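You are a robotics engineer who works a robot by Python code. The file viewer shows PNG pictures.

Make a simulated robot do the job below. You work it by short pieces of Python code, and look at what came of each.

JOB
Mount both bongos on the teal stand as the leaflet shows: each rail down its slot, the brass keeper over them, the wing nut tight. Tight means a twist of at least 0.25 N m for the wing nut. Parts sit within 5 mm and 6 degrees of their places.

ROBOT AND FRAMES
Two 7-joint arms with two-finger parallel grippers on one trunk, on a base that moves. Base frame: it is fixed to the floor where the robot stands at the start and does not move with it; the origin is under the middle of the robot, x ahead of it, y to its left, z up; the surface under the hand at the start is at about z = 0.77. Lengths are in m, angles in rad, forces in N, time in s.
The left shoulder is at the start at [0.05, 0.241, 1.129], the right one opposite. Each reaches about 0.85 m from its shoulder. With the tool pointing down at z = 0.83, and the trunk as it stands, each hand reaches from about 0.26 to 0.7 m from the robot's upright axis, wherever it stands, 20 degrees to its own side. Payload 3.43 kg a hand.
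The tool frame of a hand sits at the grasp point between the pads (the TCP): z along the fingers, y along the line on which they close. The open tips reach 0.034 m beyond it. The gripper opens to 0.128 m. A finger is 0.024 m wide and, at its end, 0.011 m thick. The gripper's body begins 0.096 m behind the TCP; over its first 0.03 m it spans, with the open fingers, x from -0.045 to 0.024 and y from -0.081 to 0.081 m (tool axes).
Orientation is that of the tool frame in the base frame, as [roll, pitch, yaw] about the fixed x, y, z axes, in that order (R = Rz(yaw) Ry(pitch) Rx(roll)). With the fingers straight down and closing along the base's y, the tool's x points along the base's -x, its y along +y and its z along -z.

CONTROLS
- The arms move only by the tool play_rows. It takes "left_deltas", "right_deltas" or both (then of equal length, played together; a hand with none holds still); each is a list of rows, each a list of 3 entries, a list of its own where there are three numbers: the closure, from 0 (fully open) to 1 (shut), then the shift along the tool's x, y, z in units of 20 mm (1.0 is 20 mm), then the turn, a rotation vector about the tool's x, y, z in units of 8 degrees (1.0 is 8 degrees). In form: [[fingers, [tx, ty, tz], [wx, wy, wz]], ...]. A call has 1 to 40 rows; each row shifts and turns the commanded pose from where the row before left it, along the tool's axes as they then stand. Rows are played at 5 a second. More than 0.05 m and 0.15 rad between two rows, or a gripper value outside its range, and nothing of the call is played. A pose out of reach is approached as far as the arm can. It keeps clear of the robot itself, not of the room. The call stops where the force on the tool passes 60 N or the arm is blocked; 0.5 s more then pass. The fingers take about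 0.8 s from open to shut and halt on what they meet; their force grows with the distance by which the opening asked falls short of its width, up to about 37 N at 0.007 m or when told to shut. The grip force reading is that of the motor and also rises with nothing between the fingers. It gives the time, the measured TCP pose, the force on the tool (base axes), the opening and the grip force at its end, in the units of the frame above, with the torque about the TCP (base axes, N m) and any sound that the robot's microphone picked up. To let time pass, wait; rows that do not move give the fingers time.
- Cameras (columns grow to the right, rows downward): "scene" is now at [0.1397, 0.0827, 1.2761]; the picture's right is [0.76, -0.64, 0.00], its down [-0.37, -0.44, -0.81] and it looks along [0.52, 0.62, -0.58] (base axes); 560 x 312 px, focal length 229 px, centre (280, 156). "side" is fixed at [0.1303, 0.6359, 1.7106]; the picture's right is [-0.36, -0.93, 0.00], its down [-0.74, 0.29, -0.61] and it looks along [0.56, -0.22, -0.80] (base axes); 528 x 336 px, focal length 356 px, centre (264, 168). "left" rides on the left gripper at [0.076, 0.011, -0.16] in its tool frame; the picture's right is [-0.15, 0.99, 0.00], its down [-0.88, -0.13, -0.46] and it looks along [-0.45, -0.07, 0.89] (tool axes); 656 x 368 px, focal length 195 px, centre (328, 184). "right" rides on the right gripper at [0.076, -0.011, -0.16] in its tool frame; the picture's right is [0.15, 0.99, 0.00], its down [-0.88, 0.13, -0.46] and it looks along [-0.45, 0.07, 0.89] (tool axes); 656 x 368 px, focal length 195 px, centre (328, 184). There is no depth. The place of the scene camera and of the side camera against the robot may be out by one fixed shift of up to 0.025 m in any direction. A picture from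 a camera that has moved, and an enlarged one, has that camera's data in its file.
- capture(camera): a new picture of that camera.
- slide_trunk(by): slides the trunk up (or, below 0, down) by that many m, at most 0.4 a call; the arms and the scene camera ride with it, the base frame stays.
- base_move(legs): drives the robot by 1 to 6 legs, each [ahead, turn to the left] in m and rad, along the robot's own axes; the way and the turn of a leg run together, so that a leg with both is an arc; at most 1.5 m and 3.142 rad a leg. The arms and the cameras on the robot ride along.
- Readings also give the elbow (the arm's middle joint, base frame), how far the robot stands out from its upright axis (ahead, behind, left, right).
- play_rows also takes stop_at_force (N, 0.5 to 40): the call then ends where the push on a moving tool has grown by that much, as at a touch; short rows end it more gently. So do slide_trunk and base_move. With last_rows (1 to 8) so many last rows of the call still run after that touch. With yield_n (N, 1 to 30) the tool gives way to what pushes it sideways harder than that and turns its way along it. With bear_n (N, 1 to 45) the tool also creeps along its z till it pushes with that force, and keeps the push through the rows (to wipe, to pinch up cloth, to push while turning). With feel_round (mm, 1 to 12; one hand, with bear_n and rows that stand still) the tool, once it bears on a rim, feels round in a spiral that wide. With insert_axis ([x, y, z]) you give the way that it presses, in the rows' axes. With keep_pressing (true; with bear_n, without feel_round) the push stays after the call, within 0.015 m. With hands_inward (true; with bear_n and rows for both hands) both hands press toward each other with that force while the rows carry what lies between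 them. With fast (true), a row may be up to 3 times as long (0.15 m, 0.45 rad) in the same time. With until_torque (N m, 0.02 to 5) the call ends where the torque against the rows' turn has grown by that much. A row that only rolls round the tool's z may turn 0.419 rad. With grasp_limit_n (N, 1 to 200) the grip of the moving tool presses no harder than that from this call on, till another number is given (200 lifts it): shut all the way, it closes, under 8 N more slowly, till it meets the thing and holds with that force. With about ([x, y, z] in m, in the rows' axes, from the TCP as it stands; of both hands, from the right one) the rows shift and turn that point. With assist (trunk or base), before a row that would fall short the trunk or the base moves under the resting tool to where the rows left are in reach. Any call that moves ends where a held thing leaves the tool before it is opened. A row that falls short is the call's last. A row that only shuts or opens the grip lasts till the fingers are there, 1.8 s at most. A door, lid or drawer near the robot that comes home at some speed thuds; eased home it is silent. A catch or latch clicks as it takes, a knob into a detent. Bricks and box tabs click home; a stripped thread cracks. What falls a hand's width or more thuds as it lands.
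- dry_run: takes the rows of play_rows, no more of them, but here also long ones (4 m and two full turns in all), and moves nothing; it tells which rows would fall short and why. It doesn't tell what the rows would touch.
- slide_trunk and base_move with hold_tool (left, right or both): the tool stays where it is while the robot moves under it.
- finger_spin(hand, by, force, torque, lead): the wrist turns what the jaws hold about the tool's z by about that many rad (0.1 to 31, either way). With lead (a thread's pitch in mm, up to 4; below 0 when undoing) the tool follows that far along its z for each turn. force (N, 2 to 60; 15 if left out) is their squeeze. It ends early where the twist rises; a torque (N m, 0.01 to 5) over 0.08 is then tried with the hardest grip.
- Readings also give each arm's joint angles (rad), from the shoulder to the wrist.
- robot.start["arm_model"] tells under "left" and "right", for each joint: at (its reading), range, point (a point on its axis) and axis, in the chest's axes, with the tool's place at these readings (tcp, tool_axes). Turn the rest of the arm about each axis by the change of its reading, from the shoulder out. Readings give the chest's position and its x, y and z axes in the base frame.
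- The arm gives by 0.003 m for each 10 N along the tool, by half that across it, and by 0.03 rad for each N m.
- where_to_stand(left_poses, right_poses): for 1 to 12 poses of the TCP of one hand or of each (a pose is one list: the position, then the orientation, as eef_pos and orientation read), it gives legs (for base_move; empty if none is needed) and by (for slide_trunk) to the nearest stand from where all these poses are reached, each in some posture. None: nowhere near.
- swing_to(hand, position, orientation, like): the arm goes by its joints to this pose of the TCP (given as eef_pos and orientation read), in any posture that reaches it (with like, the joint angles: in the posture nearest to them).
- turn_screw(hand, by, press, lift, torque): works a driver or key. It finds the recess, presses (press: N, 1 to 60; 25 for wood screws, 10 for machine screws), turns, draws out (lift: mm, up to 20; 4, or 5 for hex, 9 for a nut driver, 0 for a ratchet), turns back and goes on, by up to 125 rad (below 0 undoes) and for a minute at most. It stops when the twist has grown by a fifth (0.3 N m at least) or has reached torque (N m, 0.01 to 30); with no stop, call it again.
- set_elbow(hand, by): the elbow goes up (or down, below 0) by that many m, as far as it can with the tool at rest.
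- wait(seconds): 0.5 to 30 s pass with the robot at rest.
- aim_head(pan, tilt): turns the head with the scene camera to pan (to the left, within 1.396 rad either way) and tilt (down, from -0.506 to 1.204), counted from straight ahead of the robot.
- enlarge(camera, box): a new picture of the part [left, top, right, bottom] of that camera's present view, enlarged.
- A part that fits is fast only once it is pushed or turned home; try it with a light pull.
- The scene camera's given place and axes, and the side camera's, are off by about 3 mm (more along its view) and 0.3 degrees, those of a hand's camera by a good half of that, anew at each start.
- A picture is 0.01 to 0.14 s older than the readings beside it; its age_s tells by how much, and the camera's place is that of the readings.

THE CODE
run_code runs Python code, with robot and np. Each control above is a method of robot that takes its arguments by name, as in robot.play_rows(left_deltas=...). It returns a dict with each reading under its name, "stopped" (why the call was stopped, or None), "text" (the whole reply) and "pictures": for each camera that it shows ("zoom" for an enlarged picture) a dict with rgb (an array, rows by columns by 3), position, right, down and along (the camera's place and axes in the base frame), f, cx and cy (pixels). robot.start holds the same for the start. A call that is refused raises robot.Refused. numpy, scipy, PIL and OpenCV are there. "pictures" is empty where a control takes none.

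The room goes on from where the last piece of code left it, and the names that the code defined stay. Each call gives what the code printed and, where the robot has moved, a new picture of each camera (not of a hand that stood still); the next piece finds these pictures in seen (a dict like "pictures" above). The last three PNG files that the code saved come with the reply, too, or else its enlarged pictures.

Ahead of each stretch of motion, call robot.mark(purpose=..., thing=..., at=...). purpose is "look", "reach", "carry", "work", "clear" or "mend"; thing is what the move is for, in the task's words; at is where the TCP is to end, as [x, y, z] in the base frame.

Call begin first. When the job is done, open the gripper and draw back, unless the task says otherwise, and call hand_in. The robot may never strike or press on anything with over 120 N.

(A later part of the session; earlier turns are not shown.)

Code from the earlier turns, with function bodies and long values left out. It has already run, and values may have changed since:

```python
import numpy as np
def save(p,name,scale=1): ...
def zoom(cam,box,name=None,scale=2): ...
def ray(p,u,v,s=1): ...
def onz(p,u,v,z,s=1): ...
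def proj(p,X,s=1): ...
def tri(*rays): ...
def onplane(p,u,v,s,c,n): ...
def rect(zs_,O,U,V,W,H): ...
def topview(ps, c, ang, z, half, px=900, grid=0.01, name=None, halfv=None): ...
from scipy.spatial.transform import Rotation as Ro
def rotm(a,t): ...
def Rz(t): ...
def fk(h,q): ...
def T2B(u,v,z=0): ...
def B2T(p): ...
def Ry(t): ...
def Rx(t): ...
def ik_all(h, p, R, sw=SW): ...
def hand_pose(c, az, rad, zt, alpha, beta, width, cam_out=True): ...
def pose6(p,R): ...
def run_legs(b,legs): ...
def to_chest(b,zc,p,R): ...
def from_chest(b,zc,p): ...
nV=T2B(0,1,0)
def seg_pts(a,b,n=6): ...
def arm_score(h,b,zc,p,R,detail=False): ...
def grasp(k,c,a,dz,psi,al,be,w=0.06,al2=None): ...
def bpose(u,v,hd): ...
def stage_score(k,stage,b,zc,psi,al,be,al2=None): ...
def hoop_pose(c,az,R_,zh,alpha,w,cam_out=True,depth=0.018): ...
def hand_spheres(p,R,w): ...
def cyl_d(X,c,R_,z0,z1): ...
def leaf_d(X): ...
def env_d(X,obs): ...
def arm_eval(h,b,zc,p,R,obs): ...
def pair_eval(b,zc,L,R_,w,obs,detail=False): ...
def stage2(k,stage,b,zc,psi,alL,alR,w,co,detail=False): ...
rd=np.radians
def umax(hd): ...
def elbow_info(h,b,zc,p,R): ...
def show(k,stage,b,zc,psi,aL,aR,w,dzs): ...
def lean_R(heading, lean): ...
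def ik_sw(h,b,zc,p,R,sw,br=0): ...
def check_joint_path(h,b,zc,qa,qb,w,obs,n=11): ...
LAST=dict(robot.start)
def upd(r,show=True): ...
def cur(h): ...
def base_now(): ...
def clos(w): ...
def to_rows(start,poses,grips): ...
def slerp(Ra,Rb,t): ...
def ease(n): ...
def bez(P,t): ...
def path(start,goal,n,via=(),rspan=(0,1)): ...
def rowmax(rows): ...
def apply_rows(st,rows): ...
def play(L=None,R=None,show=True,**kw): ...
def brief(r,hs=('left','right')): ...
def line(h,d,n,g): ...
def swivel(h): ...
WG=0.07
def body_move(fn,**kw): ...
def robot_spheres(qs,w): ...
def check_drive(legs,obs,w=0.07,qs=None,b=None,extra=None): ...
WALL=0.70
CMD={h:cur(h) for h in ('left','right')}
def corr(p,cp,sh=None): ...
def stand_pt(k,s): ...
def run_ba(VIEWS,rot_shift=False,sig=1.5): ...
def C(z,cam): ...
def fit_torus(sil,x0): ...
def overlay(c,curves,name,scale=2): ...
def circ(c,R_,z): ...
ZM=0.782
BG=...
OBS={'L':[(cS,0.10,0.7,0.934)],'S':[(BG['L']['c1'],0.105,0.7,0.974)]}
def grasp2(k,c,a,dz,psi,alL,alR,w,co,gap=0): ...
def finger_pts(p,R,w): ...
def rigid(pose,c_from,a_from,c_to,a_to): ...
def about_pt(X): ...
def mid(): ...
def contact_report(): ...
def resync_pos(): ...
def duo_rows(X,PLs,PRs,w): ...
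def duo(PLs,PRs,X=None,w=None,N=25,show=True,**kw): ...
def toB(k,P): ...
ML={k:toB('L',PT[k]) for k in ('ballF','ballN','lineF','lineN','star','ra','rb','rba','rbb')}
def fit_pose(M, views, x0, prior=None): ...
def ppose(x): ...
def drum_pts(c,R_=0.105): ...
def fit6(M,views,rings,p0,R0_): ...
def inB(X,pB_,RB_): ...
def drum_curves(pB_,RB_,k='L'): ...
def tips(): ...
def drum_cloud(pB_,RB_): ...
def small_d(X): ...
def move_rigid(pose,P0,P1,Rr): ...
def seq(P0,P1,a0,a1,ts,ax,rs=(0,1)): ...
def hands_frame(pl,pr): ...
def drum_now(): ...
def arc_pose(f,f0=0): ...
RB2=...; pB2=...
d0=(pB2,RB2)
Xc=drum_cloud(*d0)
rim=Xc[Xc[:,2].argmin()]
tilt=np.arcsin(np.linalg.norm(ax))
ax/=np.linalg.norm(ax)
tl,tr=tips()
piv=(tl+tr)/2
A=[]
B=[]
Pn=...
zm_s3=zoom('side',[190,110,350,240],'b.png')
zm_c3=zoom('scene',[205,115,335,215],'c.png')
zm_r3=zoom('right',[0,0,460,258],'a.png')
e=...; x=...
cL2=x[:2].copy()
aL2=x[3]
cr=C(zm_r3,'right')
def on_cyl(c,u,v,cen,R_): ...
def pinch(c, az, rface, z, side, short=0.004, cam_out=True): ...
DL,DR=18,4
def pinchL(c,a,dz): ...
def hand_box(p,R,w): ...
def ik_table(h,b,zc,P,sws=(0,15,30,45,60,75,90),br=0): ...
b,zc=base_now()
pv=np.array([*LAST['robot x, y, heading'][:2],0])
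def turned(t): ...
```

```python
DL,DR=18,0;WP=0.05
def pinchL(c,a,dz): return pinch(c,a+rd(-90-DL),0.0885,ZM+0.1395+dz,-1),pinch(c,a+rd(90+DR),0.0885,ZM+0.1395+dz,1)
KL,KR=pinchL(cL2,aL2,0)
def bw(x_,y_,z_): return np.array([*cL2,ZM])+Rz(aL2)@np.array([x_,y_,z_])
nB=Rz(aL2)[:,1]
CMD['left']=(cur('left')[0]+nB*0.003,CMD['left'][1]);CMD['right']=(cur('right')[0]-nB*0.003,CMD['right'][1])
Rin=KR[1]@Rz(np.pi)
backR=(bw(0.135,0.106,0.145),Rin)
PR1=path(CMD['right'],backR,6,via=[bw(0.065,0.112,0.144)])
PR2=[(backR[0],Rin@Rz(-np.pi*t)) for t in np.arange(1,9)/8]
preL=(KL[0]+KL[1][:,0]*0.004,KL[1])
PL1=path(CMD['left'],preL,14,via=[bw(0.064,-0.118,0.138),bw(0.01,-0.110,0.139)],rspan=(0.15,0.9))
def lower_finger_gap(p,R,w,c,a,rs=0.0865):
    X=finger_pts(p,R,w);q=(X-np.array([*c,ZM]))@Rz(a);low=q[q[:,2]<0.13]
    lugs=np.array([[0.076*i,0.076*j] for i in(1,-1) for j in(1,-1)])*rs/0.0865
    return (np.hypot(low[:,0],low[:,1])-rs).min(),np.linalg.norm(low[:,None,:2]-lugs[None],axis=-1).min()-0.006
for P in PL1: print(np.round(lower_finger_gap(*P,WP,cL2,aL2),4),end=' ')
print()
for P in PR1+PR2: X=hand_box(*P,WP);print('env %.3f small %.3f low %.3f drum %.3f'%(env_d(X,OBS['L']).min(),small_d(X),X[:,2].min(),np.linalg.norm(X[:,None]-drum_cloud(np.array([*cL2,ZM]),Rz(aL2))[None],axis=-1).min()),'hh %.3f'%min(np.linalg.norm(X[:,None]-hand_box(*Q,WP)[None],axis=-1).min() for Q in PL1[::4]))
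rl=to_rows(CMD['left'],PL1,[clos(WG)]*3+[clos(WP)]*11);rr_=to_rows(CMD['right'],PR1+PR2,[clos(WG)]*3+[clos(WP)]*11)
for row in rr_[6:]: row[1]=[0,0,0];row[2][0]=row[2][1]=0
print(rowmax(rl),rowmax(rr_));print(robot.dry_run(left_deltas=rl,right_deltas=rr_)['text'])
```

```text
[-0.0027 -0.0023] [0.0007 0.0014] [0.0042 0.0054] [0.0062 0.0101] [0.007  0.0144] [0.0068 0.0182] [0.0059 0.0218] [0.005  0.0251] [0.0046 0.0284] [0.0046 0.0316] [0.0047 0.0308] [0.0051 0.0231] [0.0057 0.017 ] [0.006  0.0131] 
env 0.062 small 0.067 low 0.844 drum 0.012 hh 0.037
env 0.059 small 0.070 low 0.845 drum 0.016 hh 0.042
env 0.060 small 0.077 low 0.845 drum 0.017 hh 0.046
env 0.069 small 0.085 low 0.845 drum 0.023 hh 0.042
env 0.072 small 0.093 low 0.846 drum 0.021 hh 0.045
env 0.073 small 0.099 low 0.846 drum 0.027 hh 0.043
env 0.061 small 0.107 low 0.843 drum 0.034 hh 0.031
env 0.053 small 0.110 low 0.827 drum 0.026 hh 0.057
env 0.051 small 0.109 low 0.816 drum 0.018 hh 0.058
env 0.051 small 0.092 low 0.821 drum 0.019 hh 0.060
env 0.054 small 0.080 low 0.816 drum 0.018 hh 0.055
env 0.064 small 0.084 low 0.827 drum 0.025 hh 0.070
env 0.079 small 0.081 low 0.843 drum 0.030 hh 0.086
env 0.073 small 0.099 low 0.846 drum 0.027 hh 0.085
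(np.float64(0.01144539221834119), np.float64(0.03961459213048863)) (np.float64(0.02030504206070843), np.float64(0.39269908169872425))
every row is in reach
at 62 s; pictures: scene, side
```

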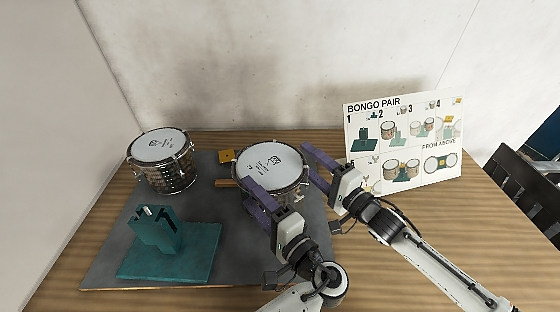

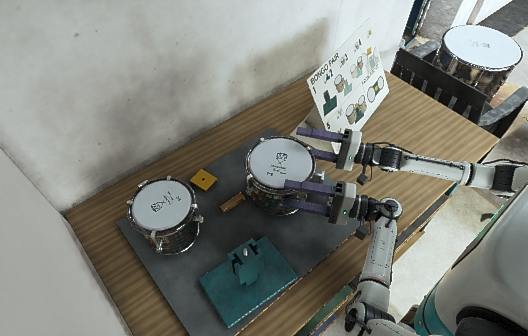

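```python
sL=(CMD['left'][0]-nB*0.006,CMD['left'][1]);sR=(CMD['right'][0]+nB*0.006,CMD['right'][1])
PL1=[sL]+path(sL,preL,14,via=[bw(0.06,-0.116,0.138),bw(0.01,-0.110,0.139)],rspan=(0.15,0.9))
PR1=[sR]+path(sR,backR,6,via=[bw(0.07,0.110,0.144)])
rl=to_rows(CMD['left'],PL1,[clos(WG)]*3+[clos(WP)]*12);rr_=to_rows(CMD['right'],PR1+PR2,[clos(WG)]*3+[clos(WP)]*12)
for row in rr_[7:]: row[1]=[0,0,0];row[2][0]=row[2][1]=0
robot.mark(purpose='mend',thing='large bongo (grip anew at the hoop)',at=list(map(float,KL[0])))
r=play(L=rl,R=rr_);print(swivel('left'),swivel('right'))
zm_s3=zoom('side',[190,110,350,240],'b.png');zm_c3=zoom('scene',[205,115,335,215],'c.png');zm_l3=zoom('left',[200,110,460,256],'a.png')
```

```text
time: 65.3
left_eef_pos: [0.6275, 0.4628, 0.9215]
left_orientation: [1.578, 0.005, 2.223]
left_force: [-0.5, 0.5, 0.4]
left_wrist_torque: [-0.01, -0.02, 0.0]
left_gripper_width: 0.0496
left_grip_force: 0.0
left_joint angles: [0.401, 0.202, -1.049, 1.531, -1.117, -1.299, 0.005]
left_elbow: [0.1982, 0.491, 0.9433]
right_eef_pos: [0.7004, 0.2207, 0.9262]
right_orientation: [-1.574, -0.005, -0.603]
right_force: [0.7, -0.7, -0.2]
right_wrist_torque: [0.06, -0.02, -0.01]
right_gripper_width: 0.0503
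right_grip_force: 0.0
right_joint angles: [0.021, 0.4, -0.258, 1.695, -1.295, 0.332, 0.117]
right_elbow: [0.3185, -0.1484, 0.9354]
left joints allow a turn about the tool's z of: [4.014, -2.967]
right joints allow a turn about the tool's z of: [5.061, -3.142]
robot x, y, heading: [0.1291, 0.1607, 0.345]
chest position: [0.1249, 0.1617, 1.2221]
stops so far: 1
left meas-cmd [ 0.0008 -0.0038  0.    ] rot [-0.48  0.15 -0.1 ]
right meas-cmd [-0.0038  0.0059 -0.0008] rot [-0.31 -0.13 -0.01]
(np.float64(34.0), np.float64(0.4675885759771562)) (np.float64(31.0), np.float64(0.43376391193583985))
at 65 s; pictures: scene, right, left, side, b.png, c.png, a.png
```

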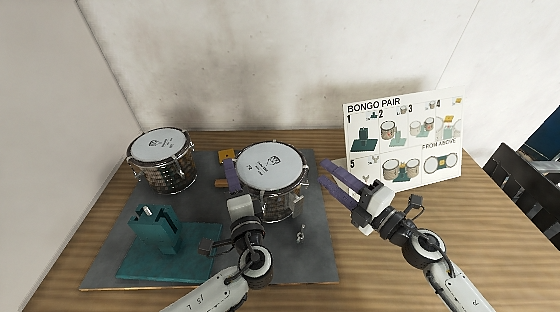

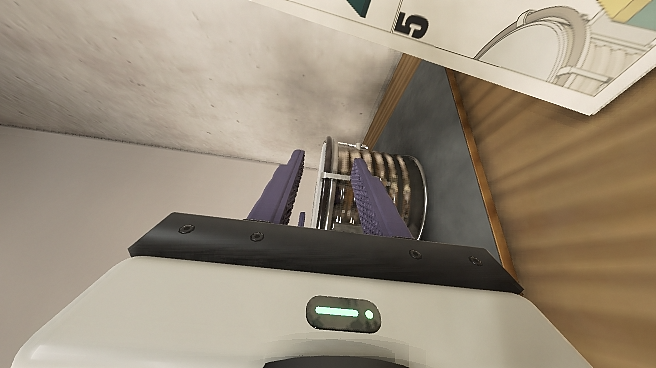

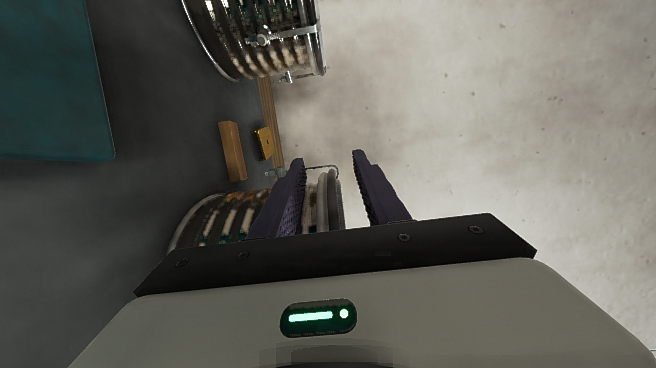

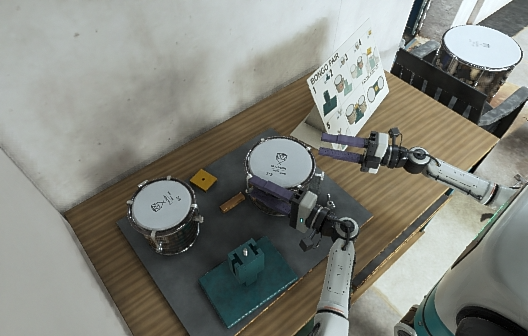

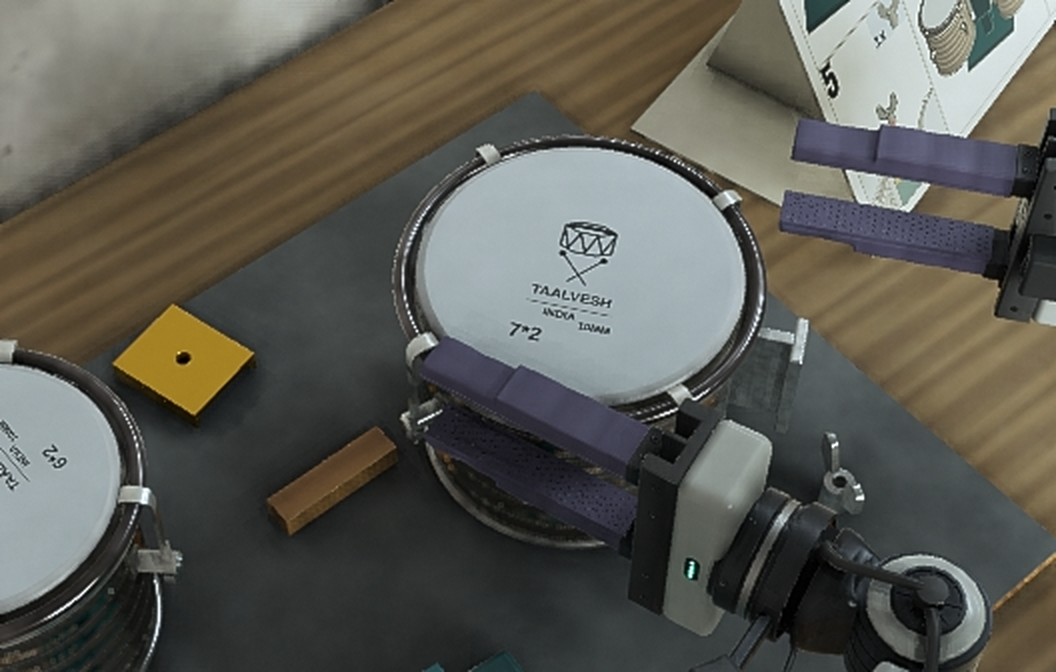

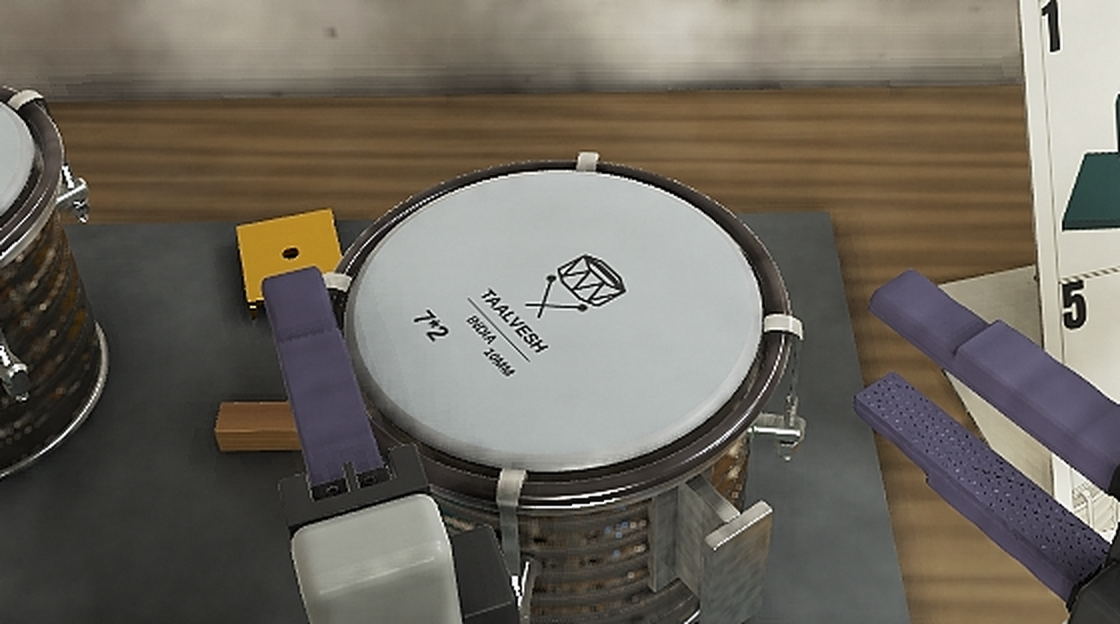

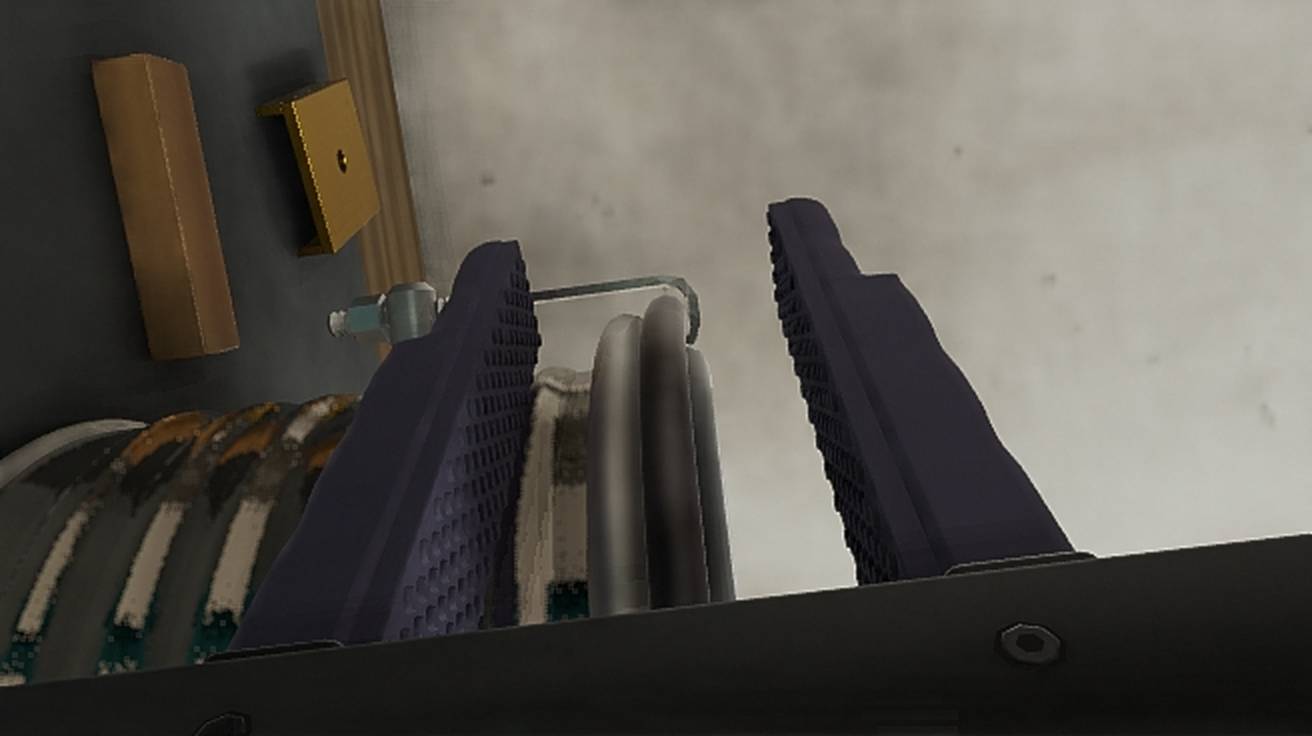

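```python
resync_pos()
x,e=fit_pose(ML,[(C(zm_s3,'side'),{'ballF':(562,253),'ballN':(603,262),'lineF':(526,299),'lineN':(611,318),'star':(526,329),'rb':(809,319),'ra':(805,364)}),
 (C(zm_c3,'scene'),{'ra':(714,552),'rb':(772,510),'ballF':(551,278),'ballN':(582,308),'lineF':(467,298),'lineN':(529,361),'star':(434,322)})],np.array([*cL2,ZM,aL2,0,0]),[0.01,0.01,0.001,0.1,0.003,0.003])
print(ppose(x),e.round(1));cL2=x[:2].copy();aL2=x[3]
KL,KR=pinchL(cL2,aL2,0);print('left off',KL[1].T@(cur('left')[0]-KL[0]))
KR1=(KR[0]+KR[1][:,0]*0.001,KR[1])
PR=path(CMD['right'],KR1,10,via=[bw(0.08,0.107,0.140),bw(0.02,0.106,0.1395)])
for P in PR: print(np.round(lower_finger_gap(*P,WP,cL2,aL2),4),end=' ')
rr_=to_rows(CMD['right'],PR,[clos(WP)]*10)
r=play(R=rr_)
for h,K in (('left',KL),('right',KR)): print(h,'off',K[1].T@(cur(h)[0]-K[0]),np.degrees(Ro.from_matrix(K[1].T@cur(h)[1]).as_rotvec()))
zm_s3=zoom('side',[190,110,350,240],'b.png');zm_c3=zoom('scene',[205,115,335,215],'c.png');zm_r3=zoom('right',[200,110,460,256],'a.png')
```

```text
pos [0.6924 0.3862 0.7823] yaw 234.94 tilt [0.01 0.  ] [ 1.5 -0.   1.  -0.7  0.9  0.2  0.1 -1.5 -0.4  0.4 -1.   0.6 -3.6 -0.3
 -0.3 -1.8  0.1  0.2  0.3  0.4  0.1 -0.1  0.2  0.4 -0.2 -0.1 -0.7  1.3
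 -0.1  0.   0.3 -0.1  0.   0. ]
left off [-0.0003  0.     -0.0018]
[0.0402 0.0133] [0.0325 0.0092] [0.0233 0.0103] [0.0147 0.0111] [0.0088 0.0114] [0.0063 0.0111] [0.0056 0.0104] [0.0046 0.0094] [0.0037 0.0083] [0.003  0.0075] time: 67.6
right_eef_pos: [0.7721, 0.3232, 0.9217]
right_orientation: [-1.573, -0.001, -0.613]
right_force: [1.8, -3.3, -1.2]
right_wrist_torque: [-0.07, -0.01, -0.06]
right_gripper_width: 0.0502
right_grip_force: 0.1
right_joint angles: [0.368, 0.157, -0.347, 1.264, -1.306, 0.328, -0.003]
right_elbow: [0.3906, -0.0427, 0.9428]
right joints allow a turn about the tool's z of: [4.887, -2.967]
robot x, y, heading: [0.1291, 0.1607, 0.345]
chest position: [0.1248, 0.1617, 1.2221]
stops so far: 1
right meas-cmd [-0.0011 -0.0014  0.0002] rot [-0.14  0.03 -0.07]
left off [ 0.0002  0.     -0.0021] [ 0.4112  0.5965 -0.2886]
right off [ 0.0009 -0.0002 -0.0018] [-0.1263  0.0652 -0.0572]
at 68 s; pictures: scene, right, side, b.png, c.png, a.png
```

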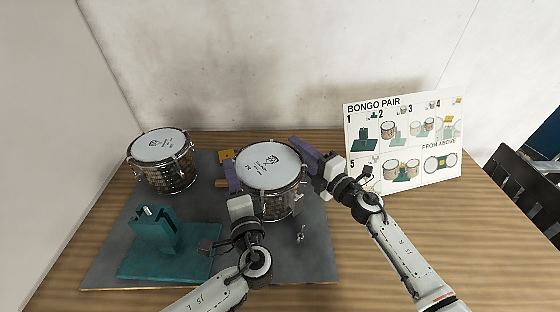

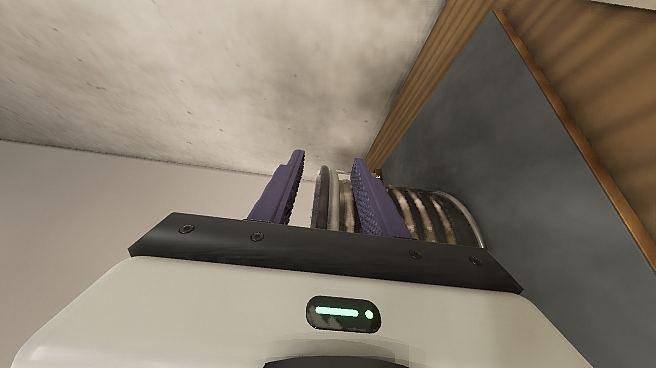

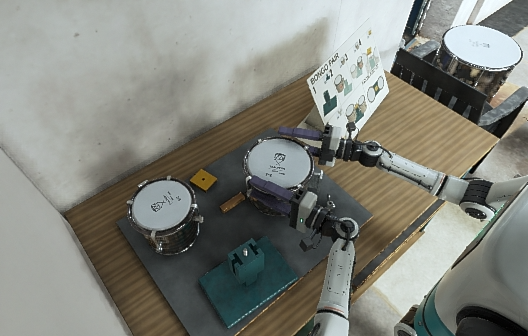

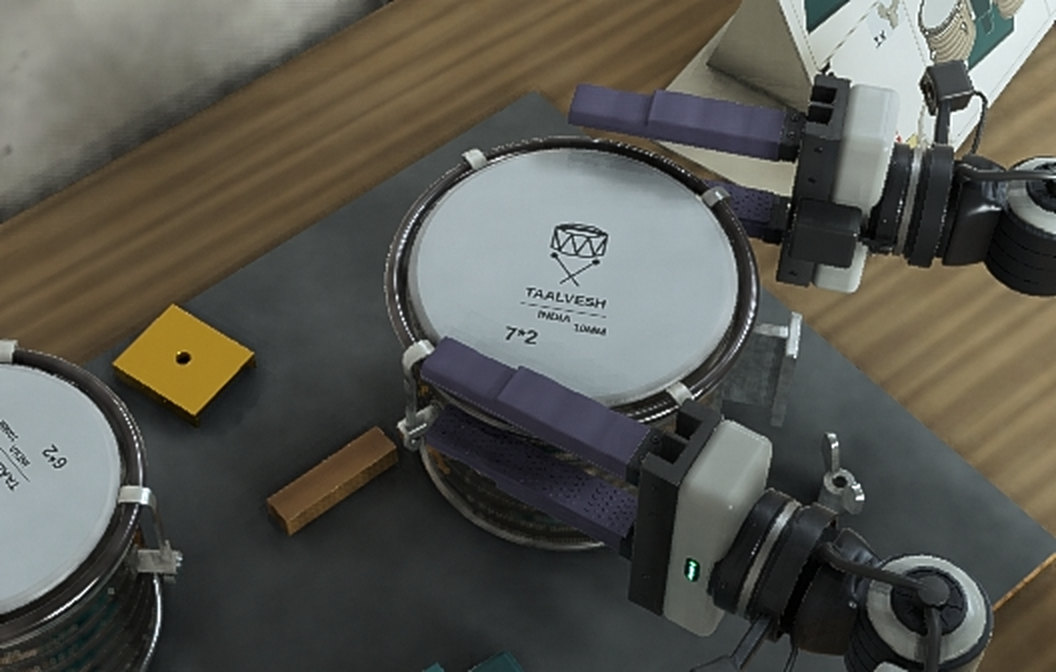

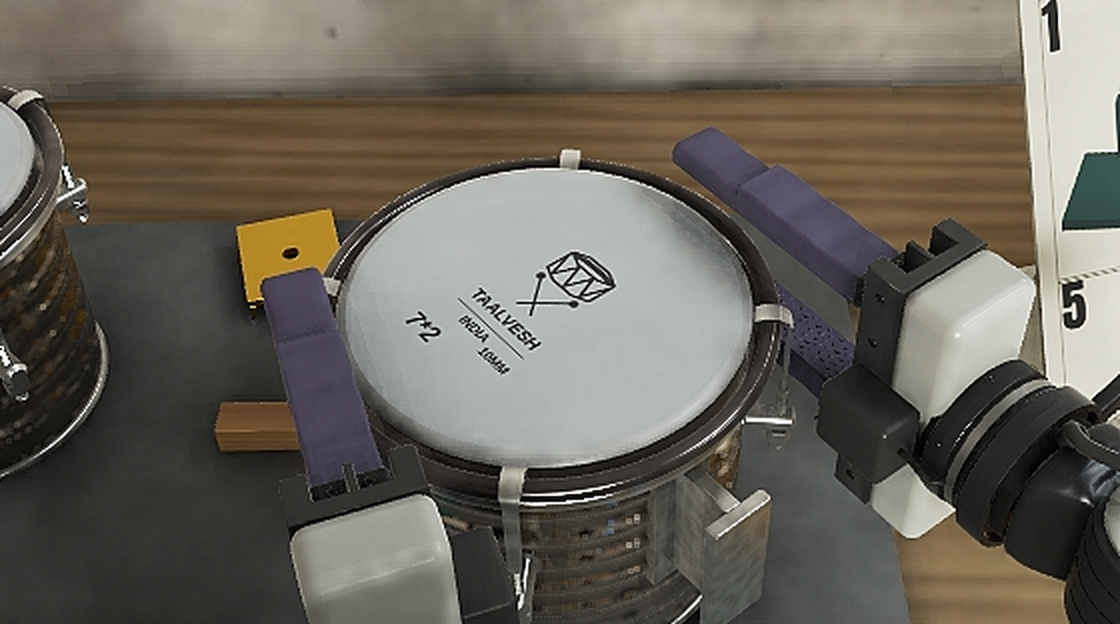

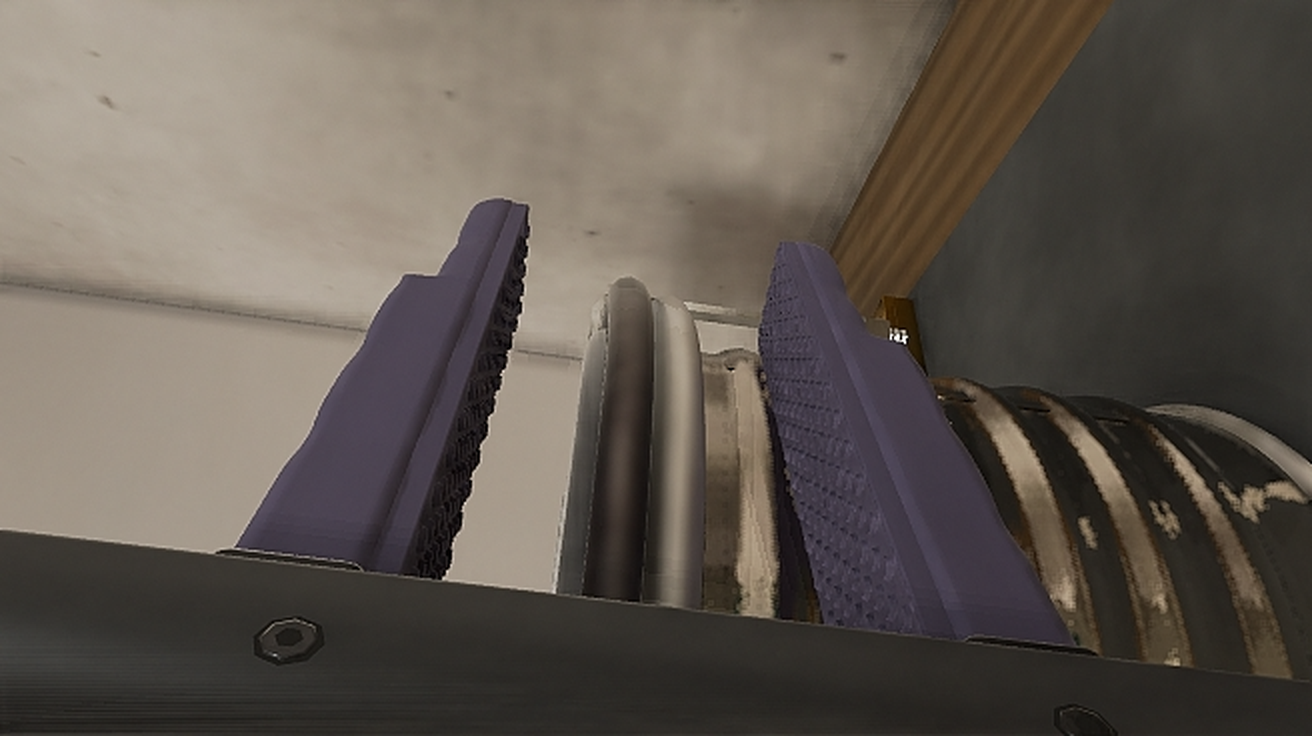

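```python
robot.mark(purpose='work',thing='large bongo (pinch the hoop with both hands)',at=list(map(float,KL[0])))
sh1=[[1,[0,0,0],[0,0,0]]]*3
r=play(L=sh1,R=sh1);contact_report()
zm_s3=zoom('side',[190,110,350,240],'b.png');zm_c3=zoom('scene',[205,115,335,215],'c.png');zm_r3=zoom('right',[200,110,460,256],'a.png')
```

```text
time: 69.0
left_eef_pos: [0.6275, 0.4654, 0.9214]
left_orientation: [1.573, 0.0, 2.228]
left_force: [-4.0, 1.3, 0.1]
left_mean force: [-3.03, 1.55, -0.34]
left_wrist_torque: [0.07, -0.2, -0.17]
left_gripper_width: 0.0219
left_grip_force: 37.0
left_joint angles: [0.401, 0.202, -1.051, 1.524, -1.126, -1.302, 0.01]
left_elbow: [0.1982, 0.491, 0.9433]
right_eef_pos: [0.771, 0.3235, 0.9215]
right_orientation: [-1.573, -0.001, -0.614]
right_force: [2.1, -2.5, 0.6]
right_mean force: [2.0, -2.14, -0.12]
right_wrist_torque: [0.04, -0.12, 0.06]
right_gripper_width: 0.0215
right_grip_force: 36.9
right_joint angles: [0.368, 0.154, -0.347, 1.264, -1.306, 0.328, -0.007]
right_elbow: [0.3929, -0.0415, 0.9415]
left joints allow a turn about the tool's z of: [4.014, -2.967]
right joints allow a turn about the tool's z of: [4.887, -2.967]
robot x, y, heading: [0.1291, 0.1607, 0.345]
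chest position: [0.125, 0.162, 1.2221]
stops so far: 1
left meas-cmd [ 0.      0.0026 -0.0001] rot [-0.08  0.1   0.19]
right meas-cmd [-0.0022 -0.0011  0.    ] rot [-0.14  0.03 -0.12]
left F tool [ 3.5  0.1 -2.4] T tool [-0.2  -0.17 -0.07] contact y,z ~ 0.0191 -0.049
right F tool [ 3.2 -0.6 -0.8] T tool [ 0.1  -0.06 -0.08] contact y,z ~ 0.0238 -0.0189
sum F [-1.9 -1.2  0.7]
at 69 s; pictures: scene, right, left, side, b.png, c.png, a.png
```

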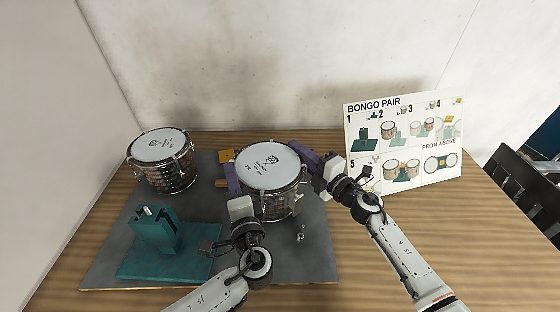

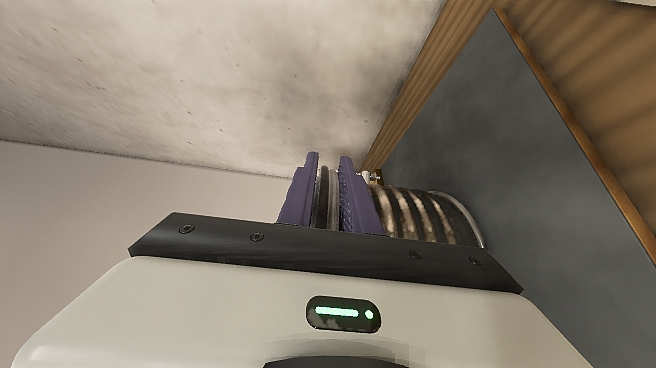

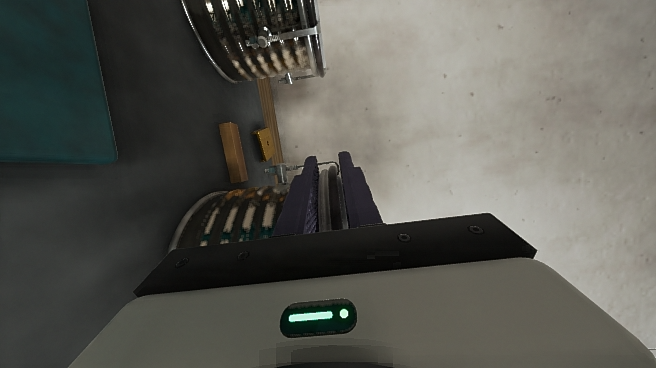

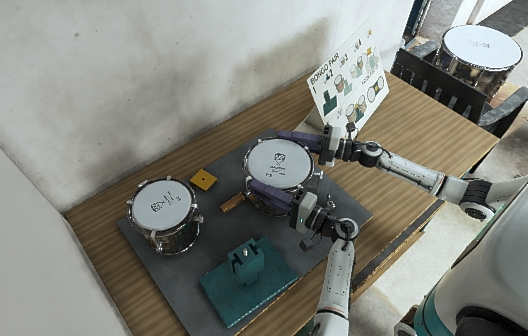

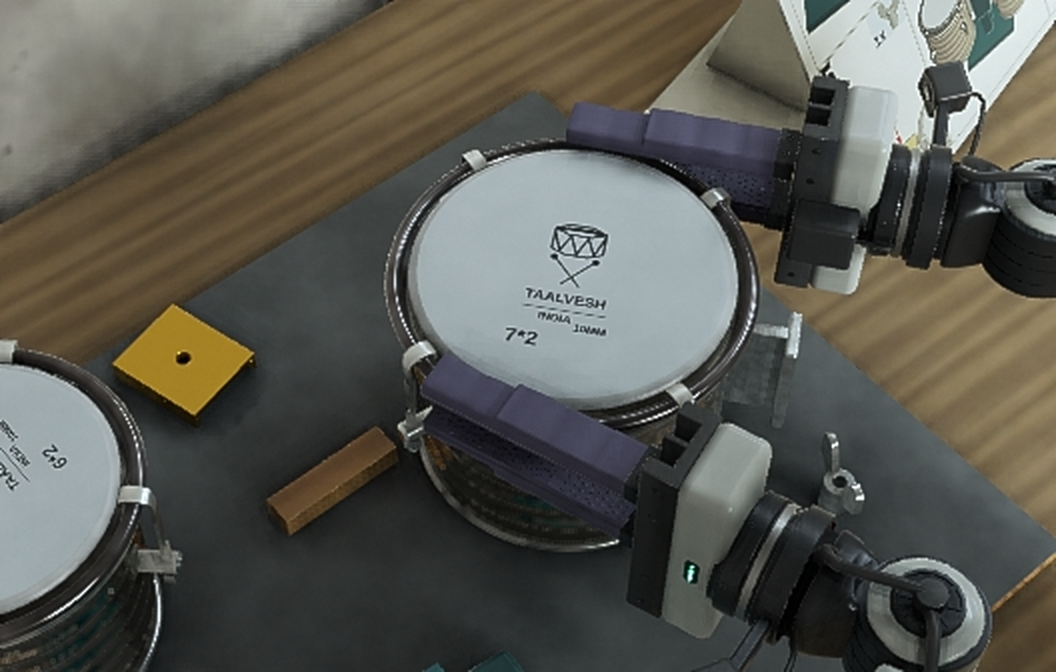

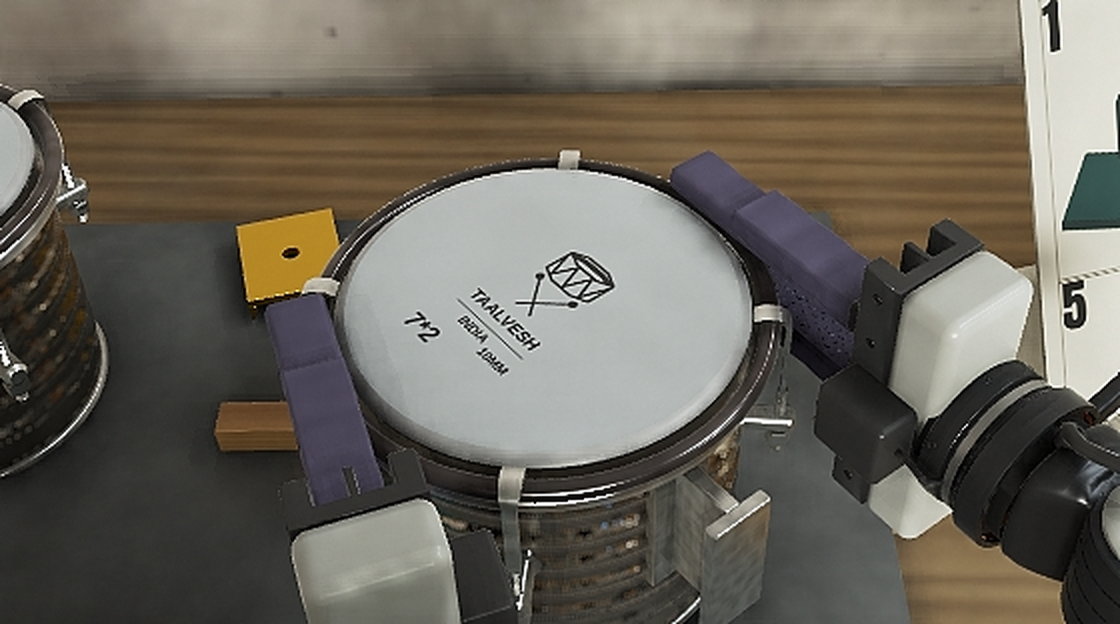

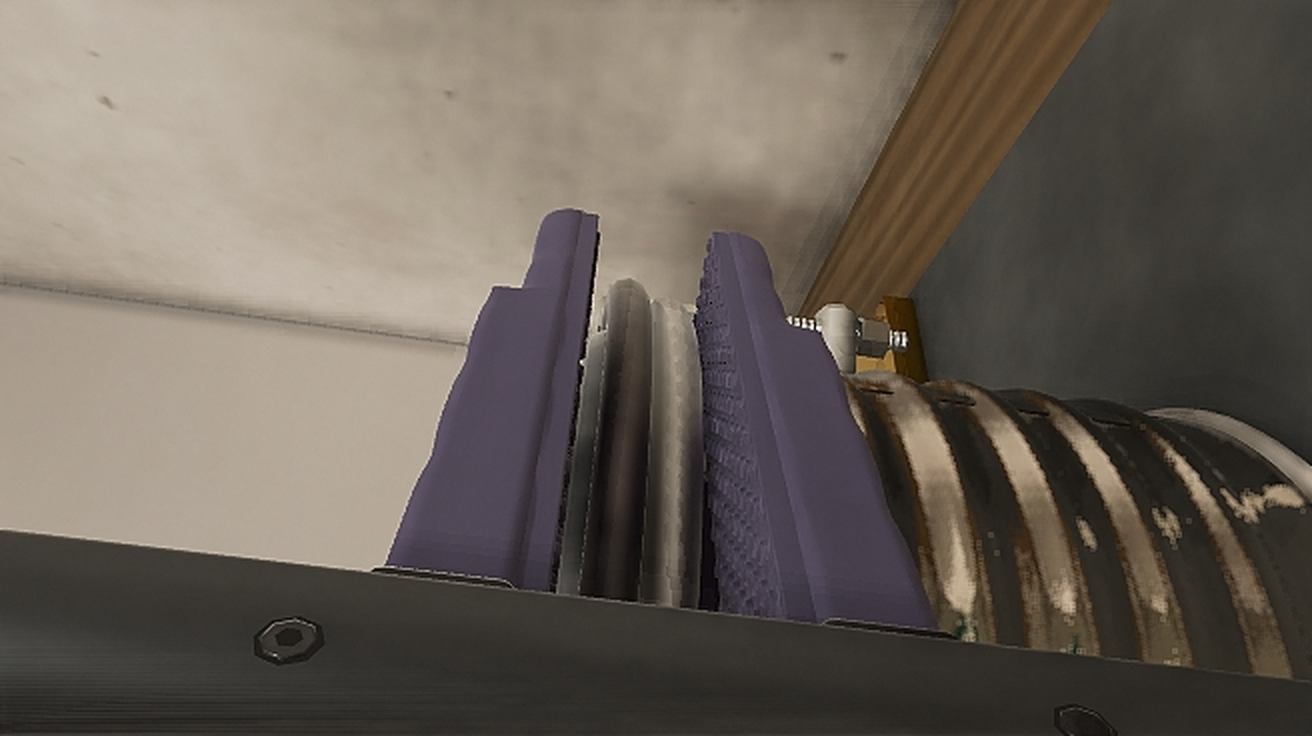

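```python
x,e=fit_pose(ML,[(C(zm_s3,'side'),{'ballF':(554,256),'ballN':(596,263),'lineF':(521,305),'lineN':(607,319),'star':(522,334),'rb':(802,313),'ra':(799,357)}),
 (C(zm_c3,'scene'),{'ra':(715,542),'rb':(770,499),'ballF':(539,276),'ballN':(573,305),'lineF':(457,299),'lineN':(522,359),'star':(425,324)})],np.array([*cL2,ZM,aL2,0,0]),[0.01,0.01,0.001,0.1,0.003,0.003])
print(ppose(x),e.round(1));BPK=x.copy();HPK={h:cur(h) for h in CMD}
def both(PLs,PRs,g=1,**kw): return play(L=to_rows(CMD['left'],PLs,[g]*len(PLs)),R=to_rows(CMD['right'],PRs,[g]*len(PRs)),**kw)
def shift_both(d,n,g=1,hold=0,**kw):
    P={h:[(CMD[h][0]+np.array(d)*t,CMD[h][1]) for t in list(ease(n))+[1]*hold] for h in CMD};return both(P['left'],P['right'],g,**kw)
robot.mark(purpose='carry',thing='large bongo',at=list(map(float,pinchL(BG['L']['c1'],BG['L']['a1'],0.04)[0][0])))
r=shift_both([0,0,0.03],5);contact_report()
zm_s4=zoom('side',[190,105,350,235],'b.png');zm_c4=zoom('scene',[205,110,335,210],'c.png');zm_r4=zoom('right',[200,110,460,256],'a.png')
```

```text
pos [0.6918 0.3906 0.7827] yaw 237.65 tilt [-0.02  0.02] [ 1.5  0.1  0.6 -0.2  0.6 -0.6 -0.3 -1.1 -0.3  0.4 -0.9  0.5 -2.5  0.5
 -0.1 -1.3  0.5  0.1  0.7  0.3 -0.3 -0.3 -0.   0.2  0.1  0.1 -0.8  1.1
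 -0.1  0.4  0.7  0.5 -0.1  0.1]
time: 70.5
left_eef_pos: [0.6264, 0.4647, 0.9487]
left_orientation: [1.582, -0.005, 2.228]
left_force: [-2.9, 2.8, -5.3]
left_wrist_torque: [0.17, -0.1, -0.07]
left_gripper_width: 0.0215
left_grip_force: 36.6
left_joint angles: [0.424, 0.218, -1.04, 1.613, -1.07, -1.33, -0.086]
left_elbow: [0.2003, 0.5005, 0.9459]
right_eef_pos: [0.7724, 0.3243, 0.9463]
right_orientation: [-1.579, 0.009, -0.614]
right_force: [3.7, -1.9, -3.7]
right_wrist_torque: [0.0, 0.16, -0.13]
right_gripper_width: 0.0215
right_grip_force: 37.0
right_joint angles: [0.408, 0.25, -0.463, 1.354, -1.452, 0.234, 0.286]
right_elbow: [0.405, -0.0647, 0.9506]
left joints allow a turn about the tool's z of: [4.014, -3.142]
right joints allow a turn about the tool's z of: [5.061, -3.316]
robot x, y, heading: [0.1291, 0.1607, 0.345]
chest position: [0.1259, 0.1618, 1.2214]
stops so far: 1
left meas-cmd [-0.0011  0.0019 -0.0028] rot [-0.16  0.68  0.19]
right meas-cmd [-0.0008 -0.0003 -0.0052] rot [-0.09  0.69 -0.12]
left F tool [ 4.  -5.3 -0.5] T tool [-0.18 -0.07  0.07] contact y,z ~ -0.0187 -0.0172
right F tool [4.2 3.7 0.6] T tool [-0.09  0.13  0.13] contact y,z ~ -0.0318 0.0312
sum F [ 0.8  0.9 -9. ]
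at 70 s; pictures: scene, right, left, side, b.png, c.png, a.png
```

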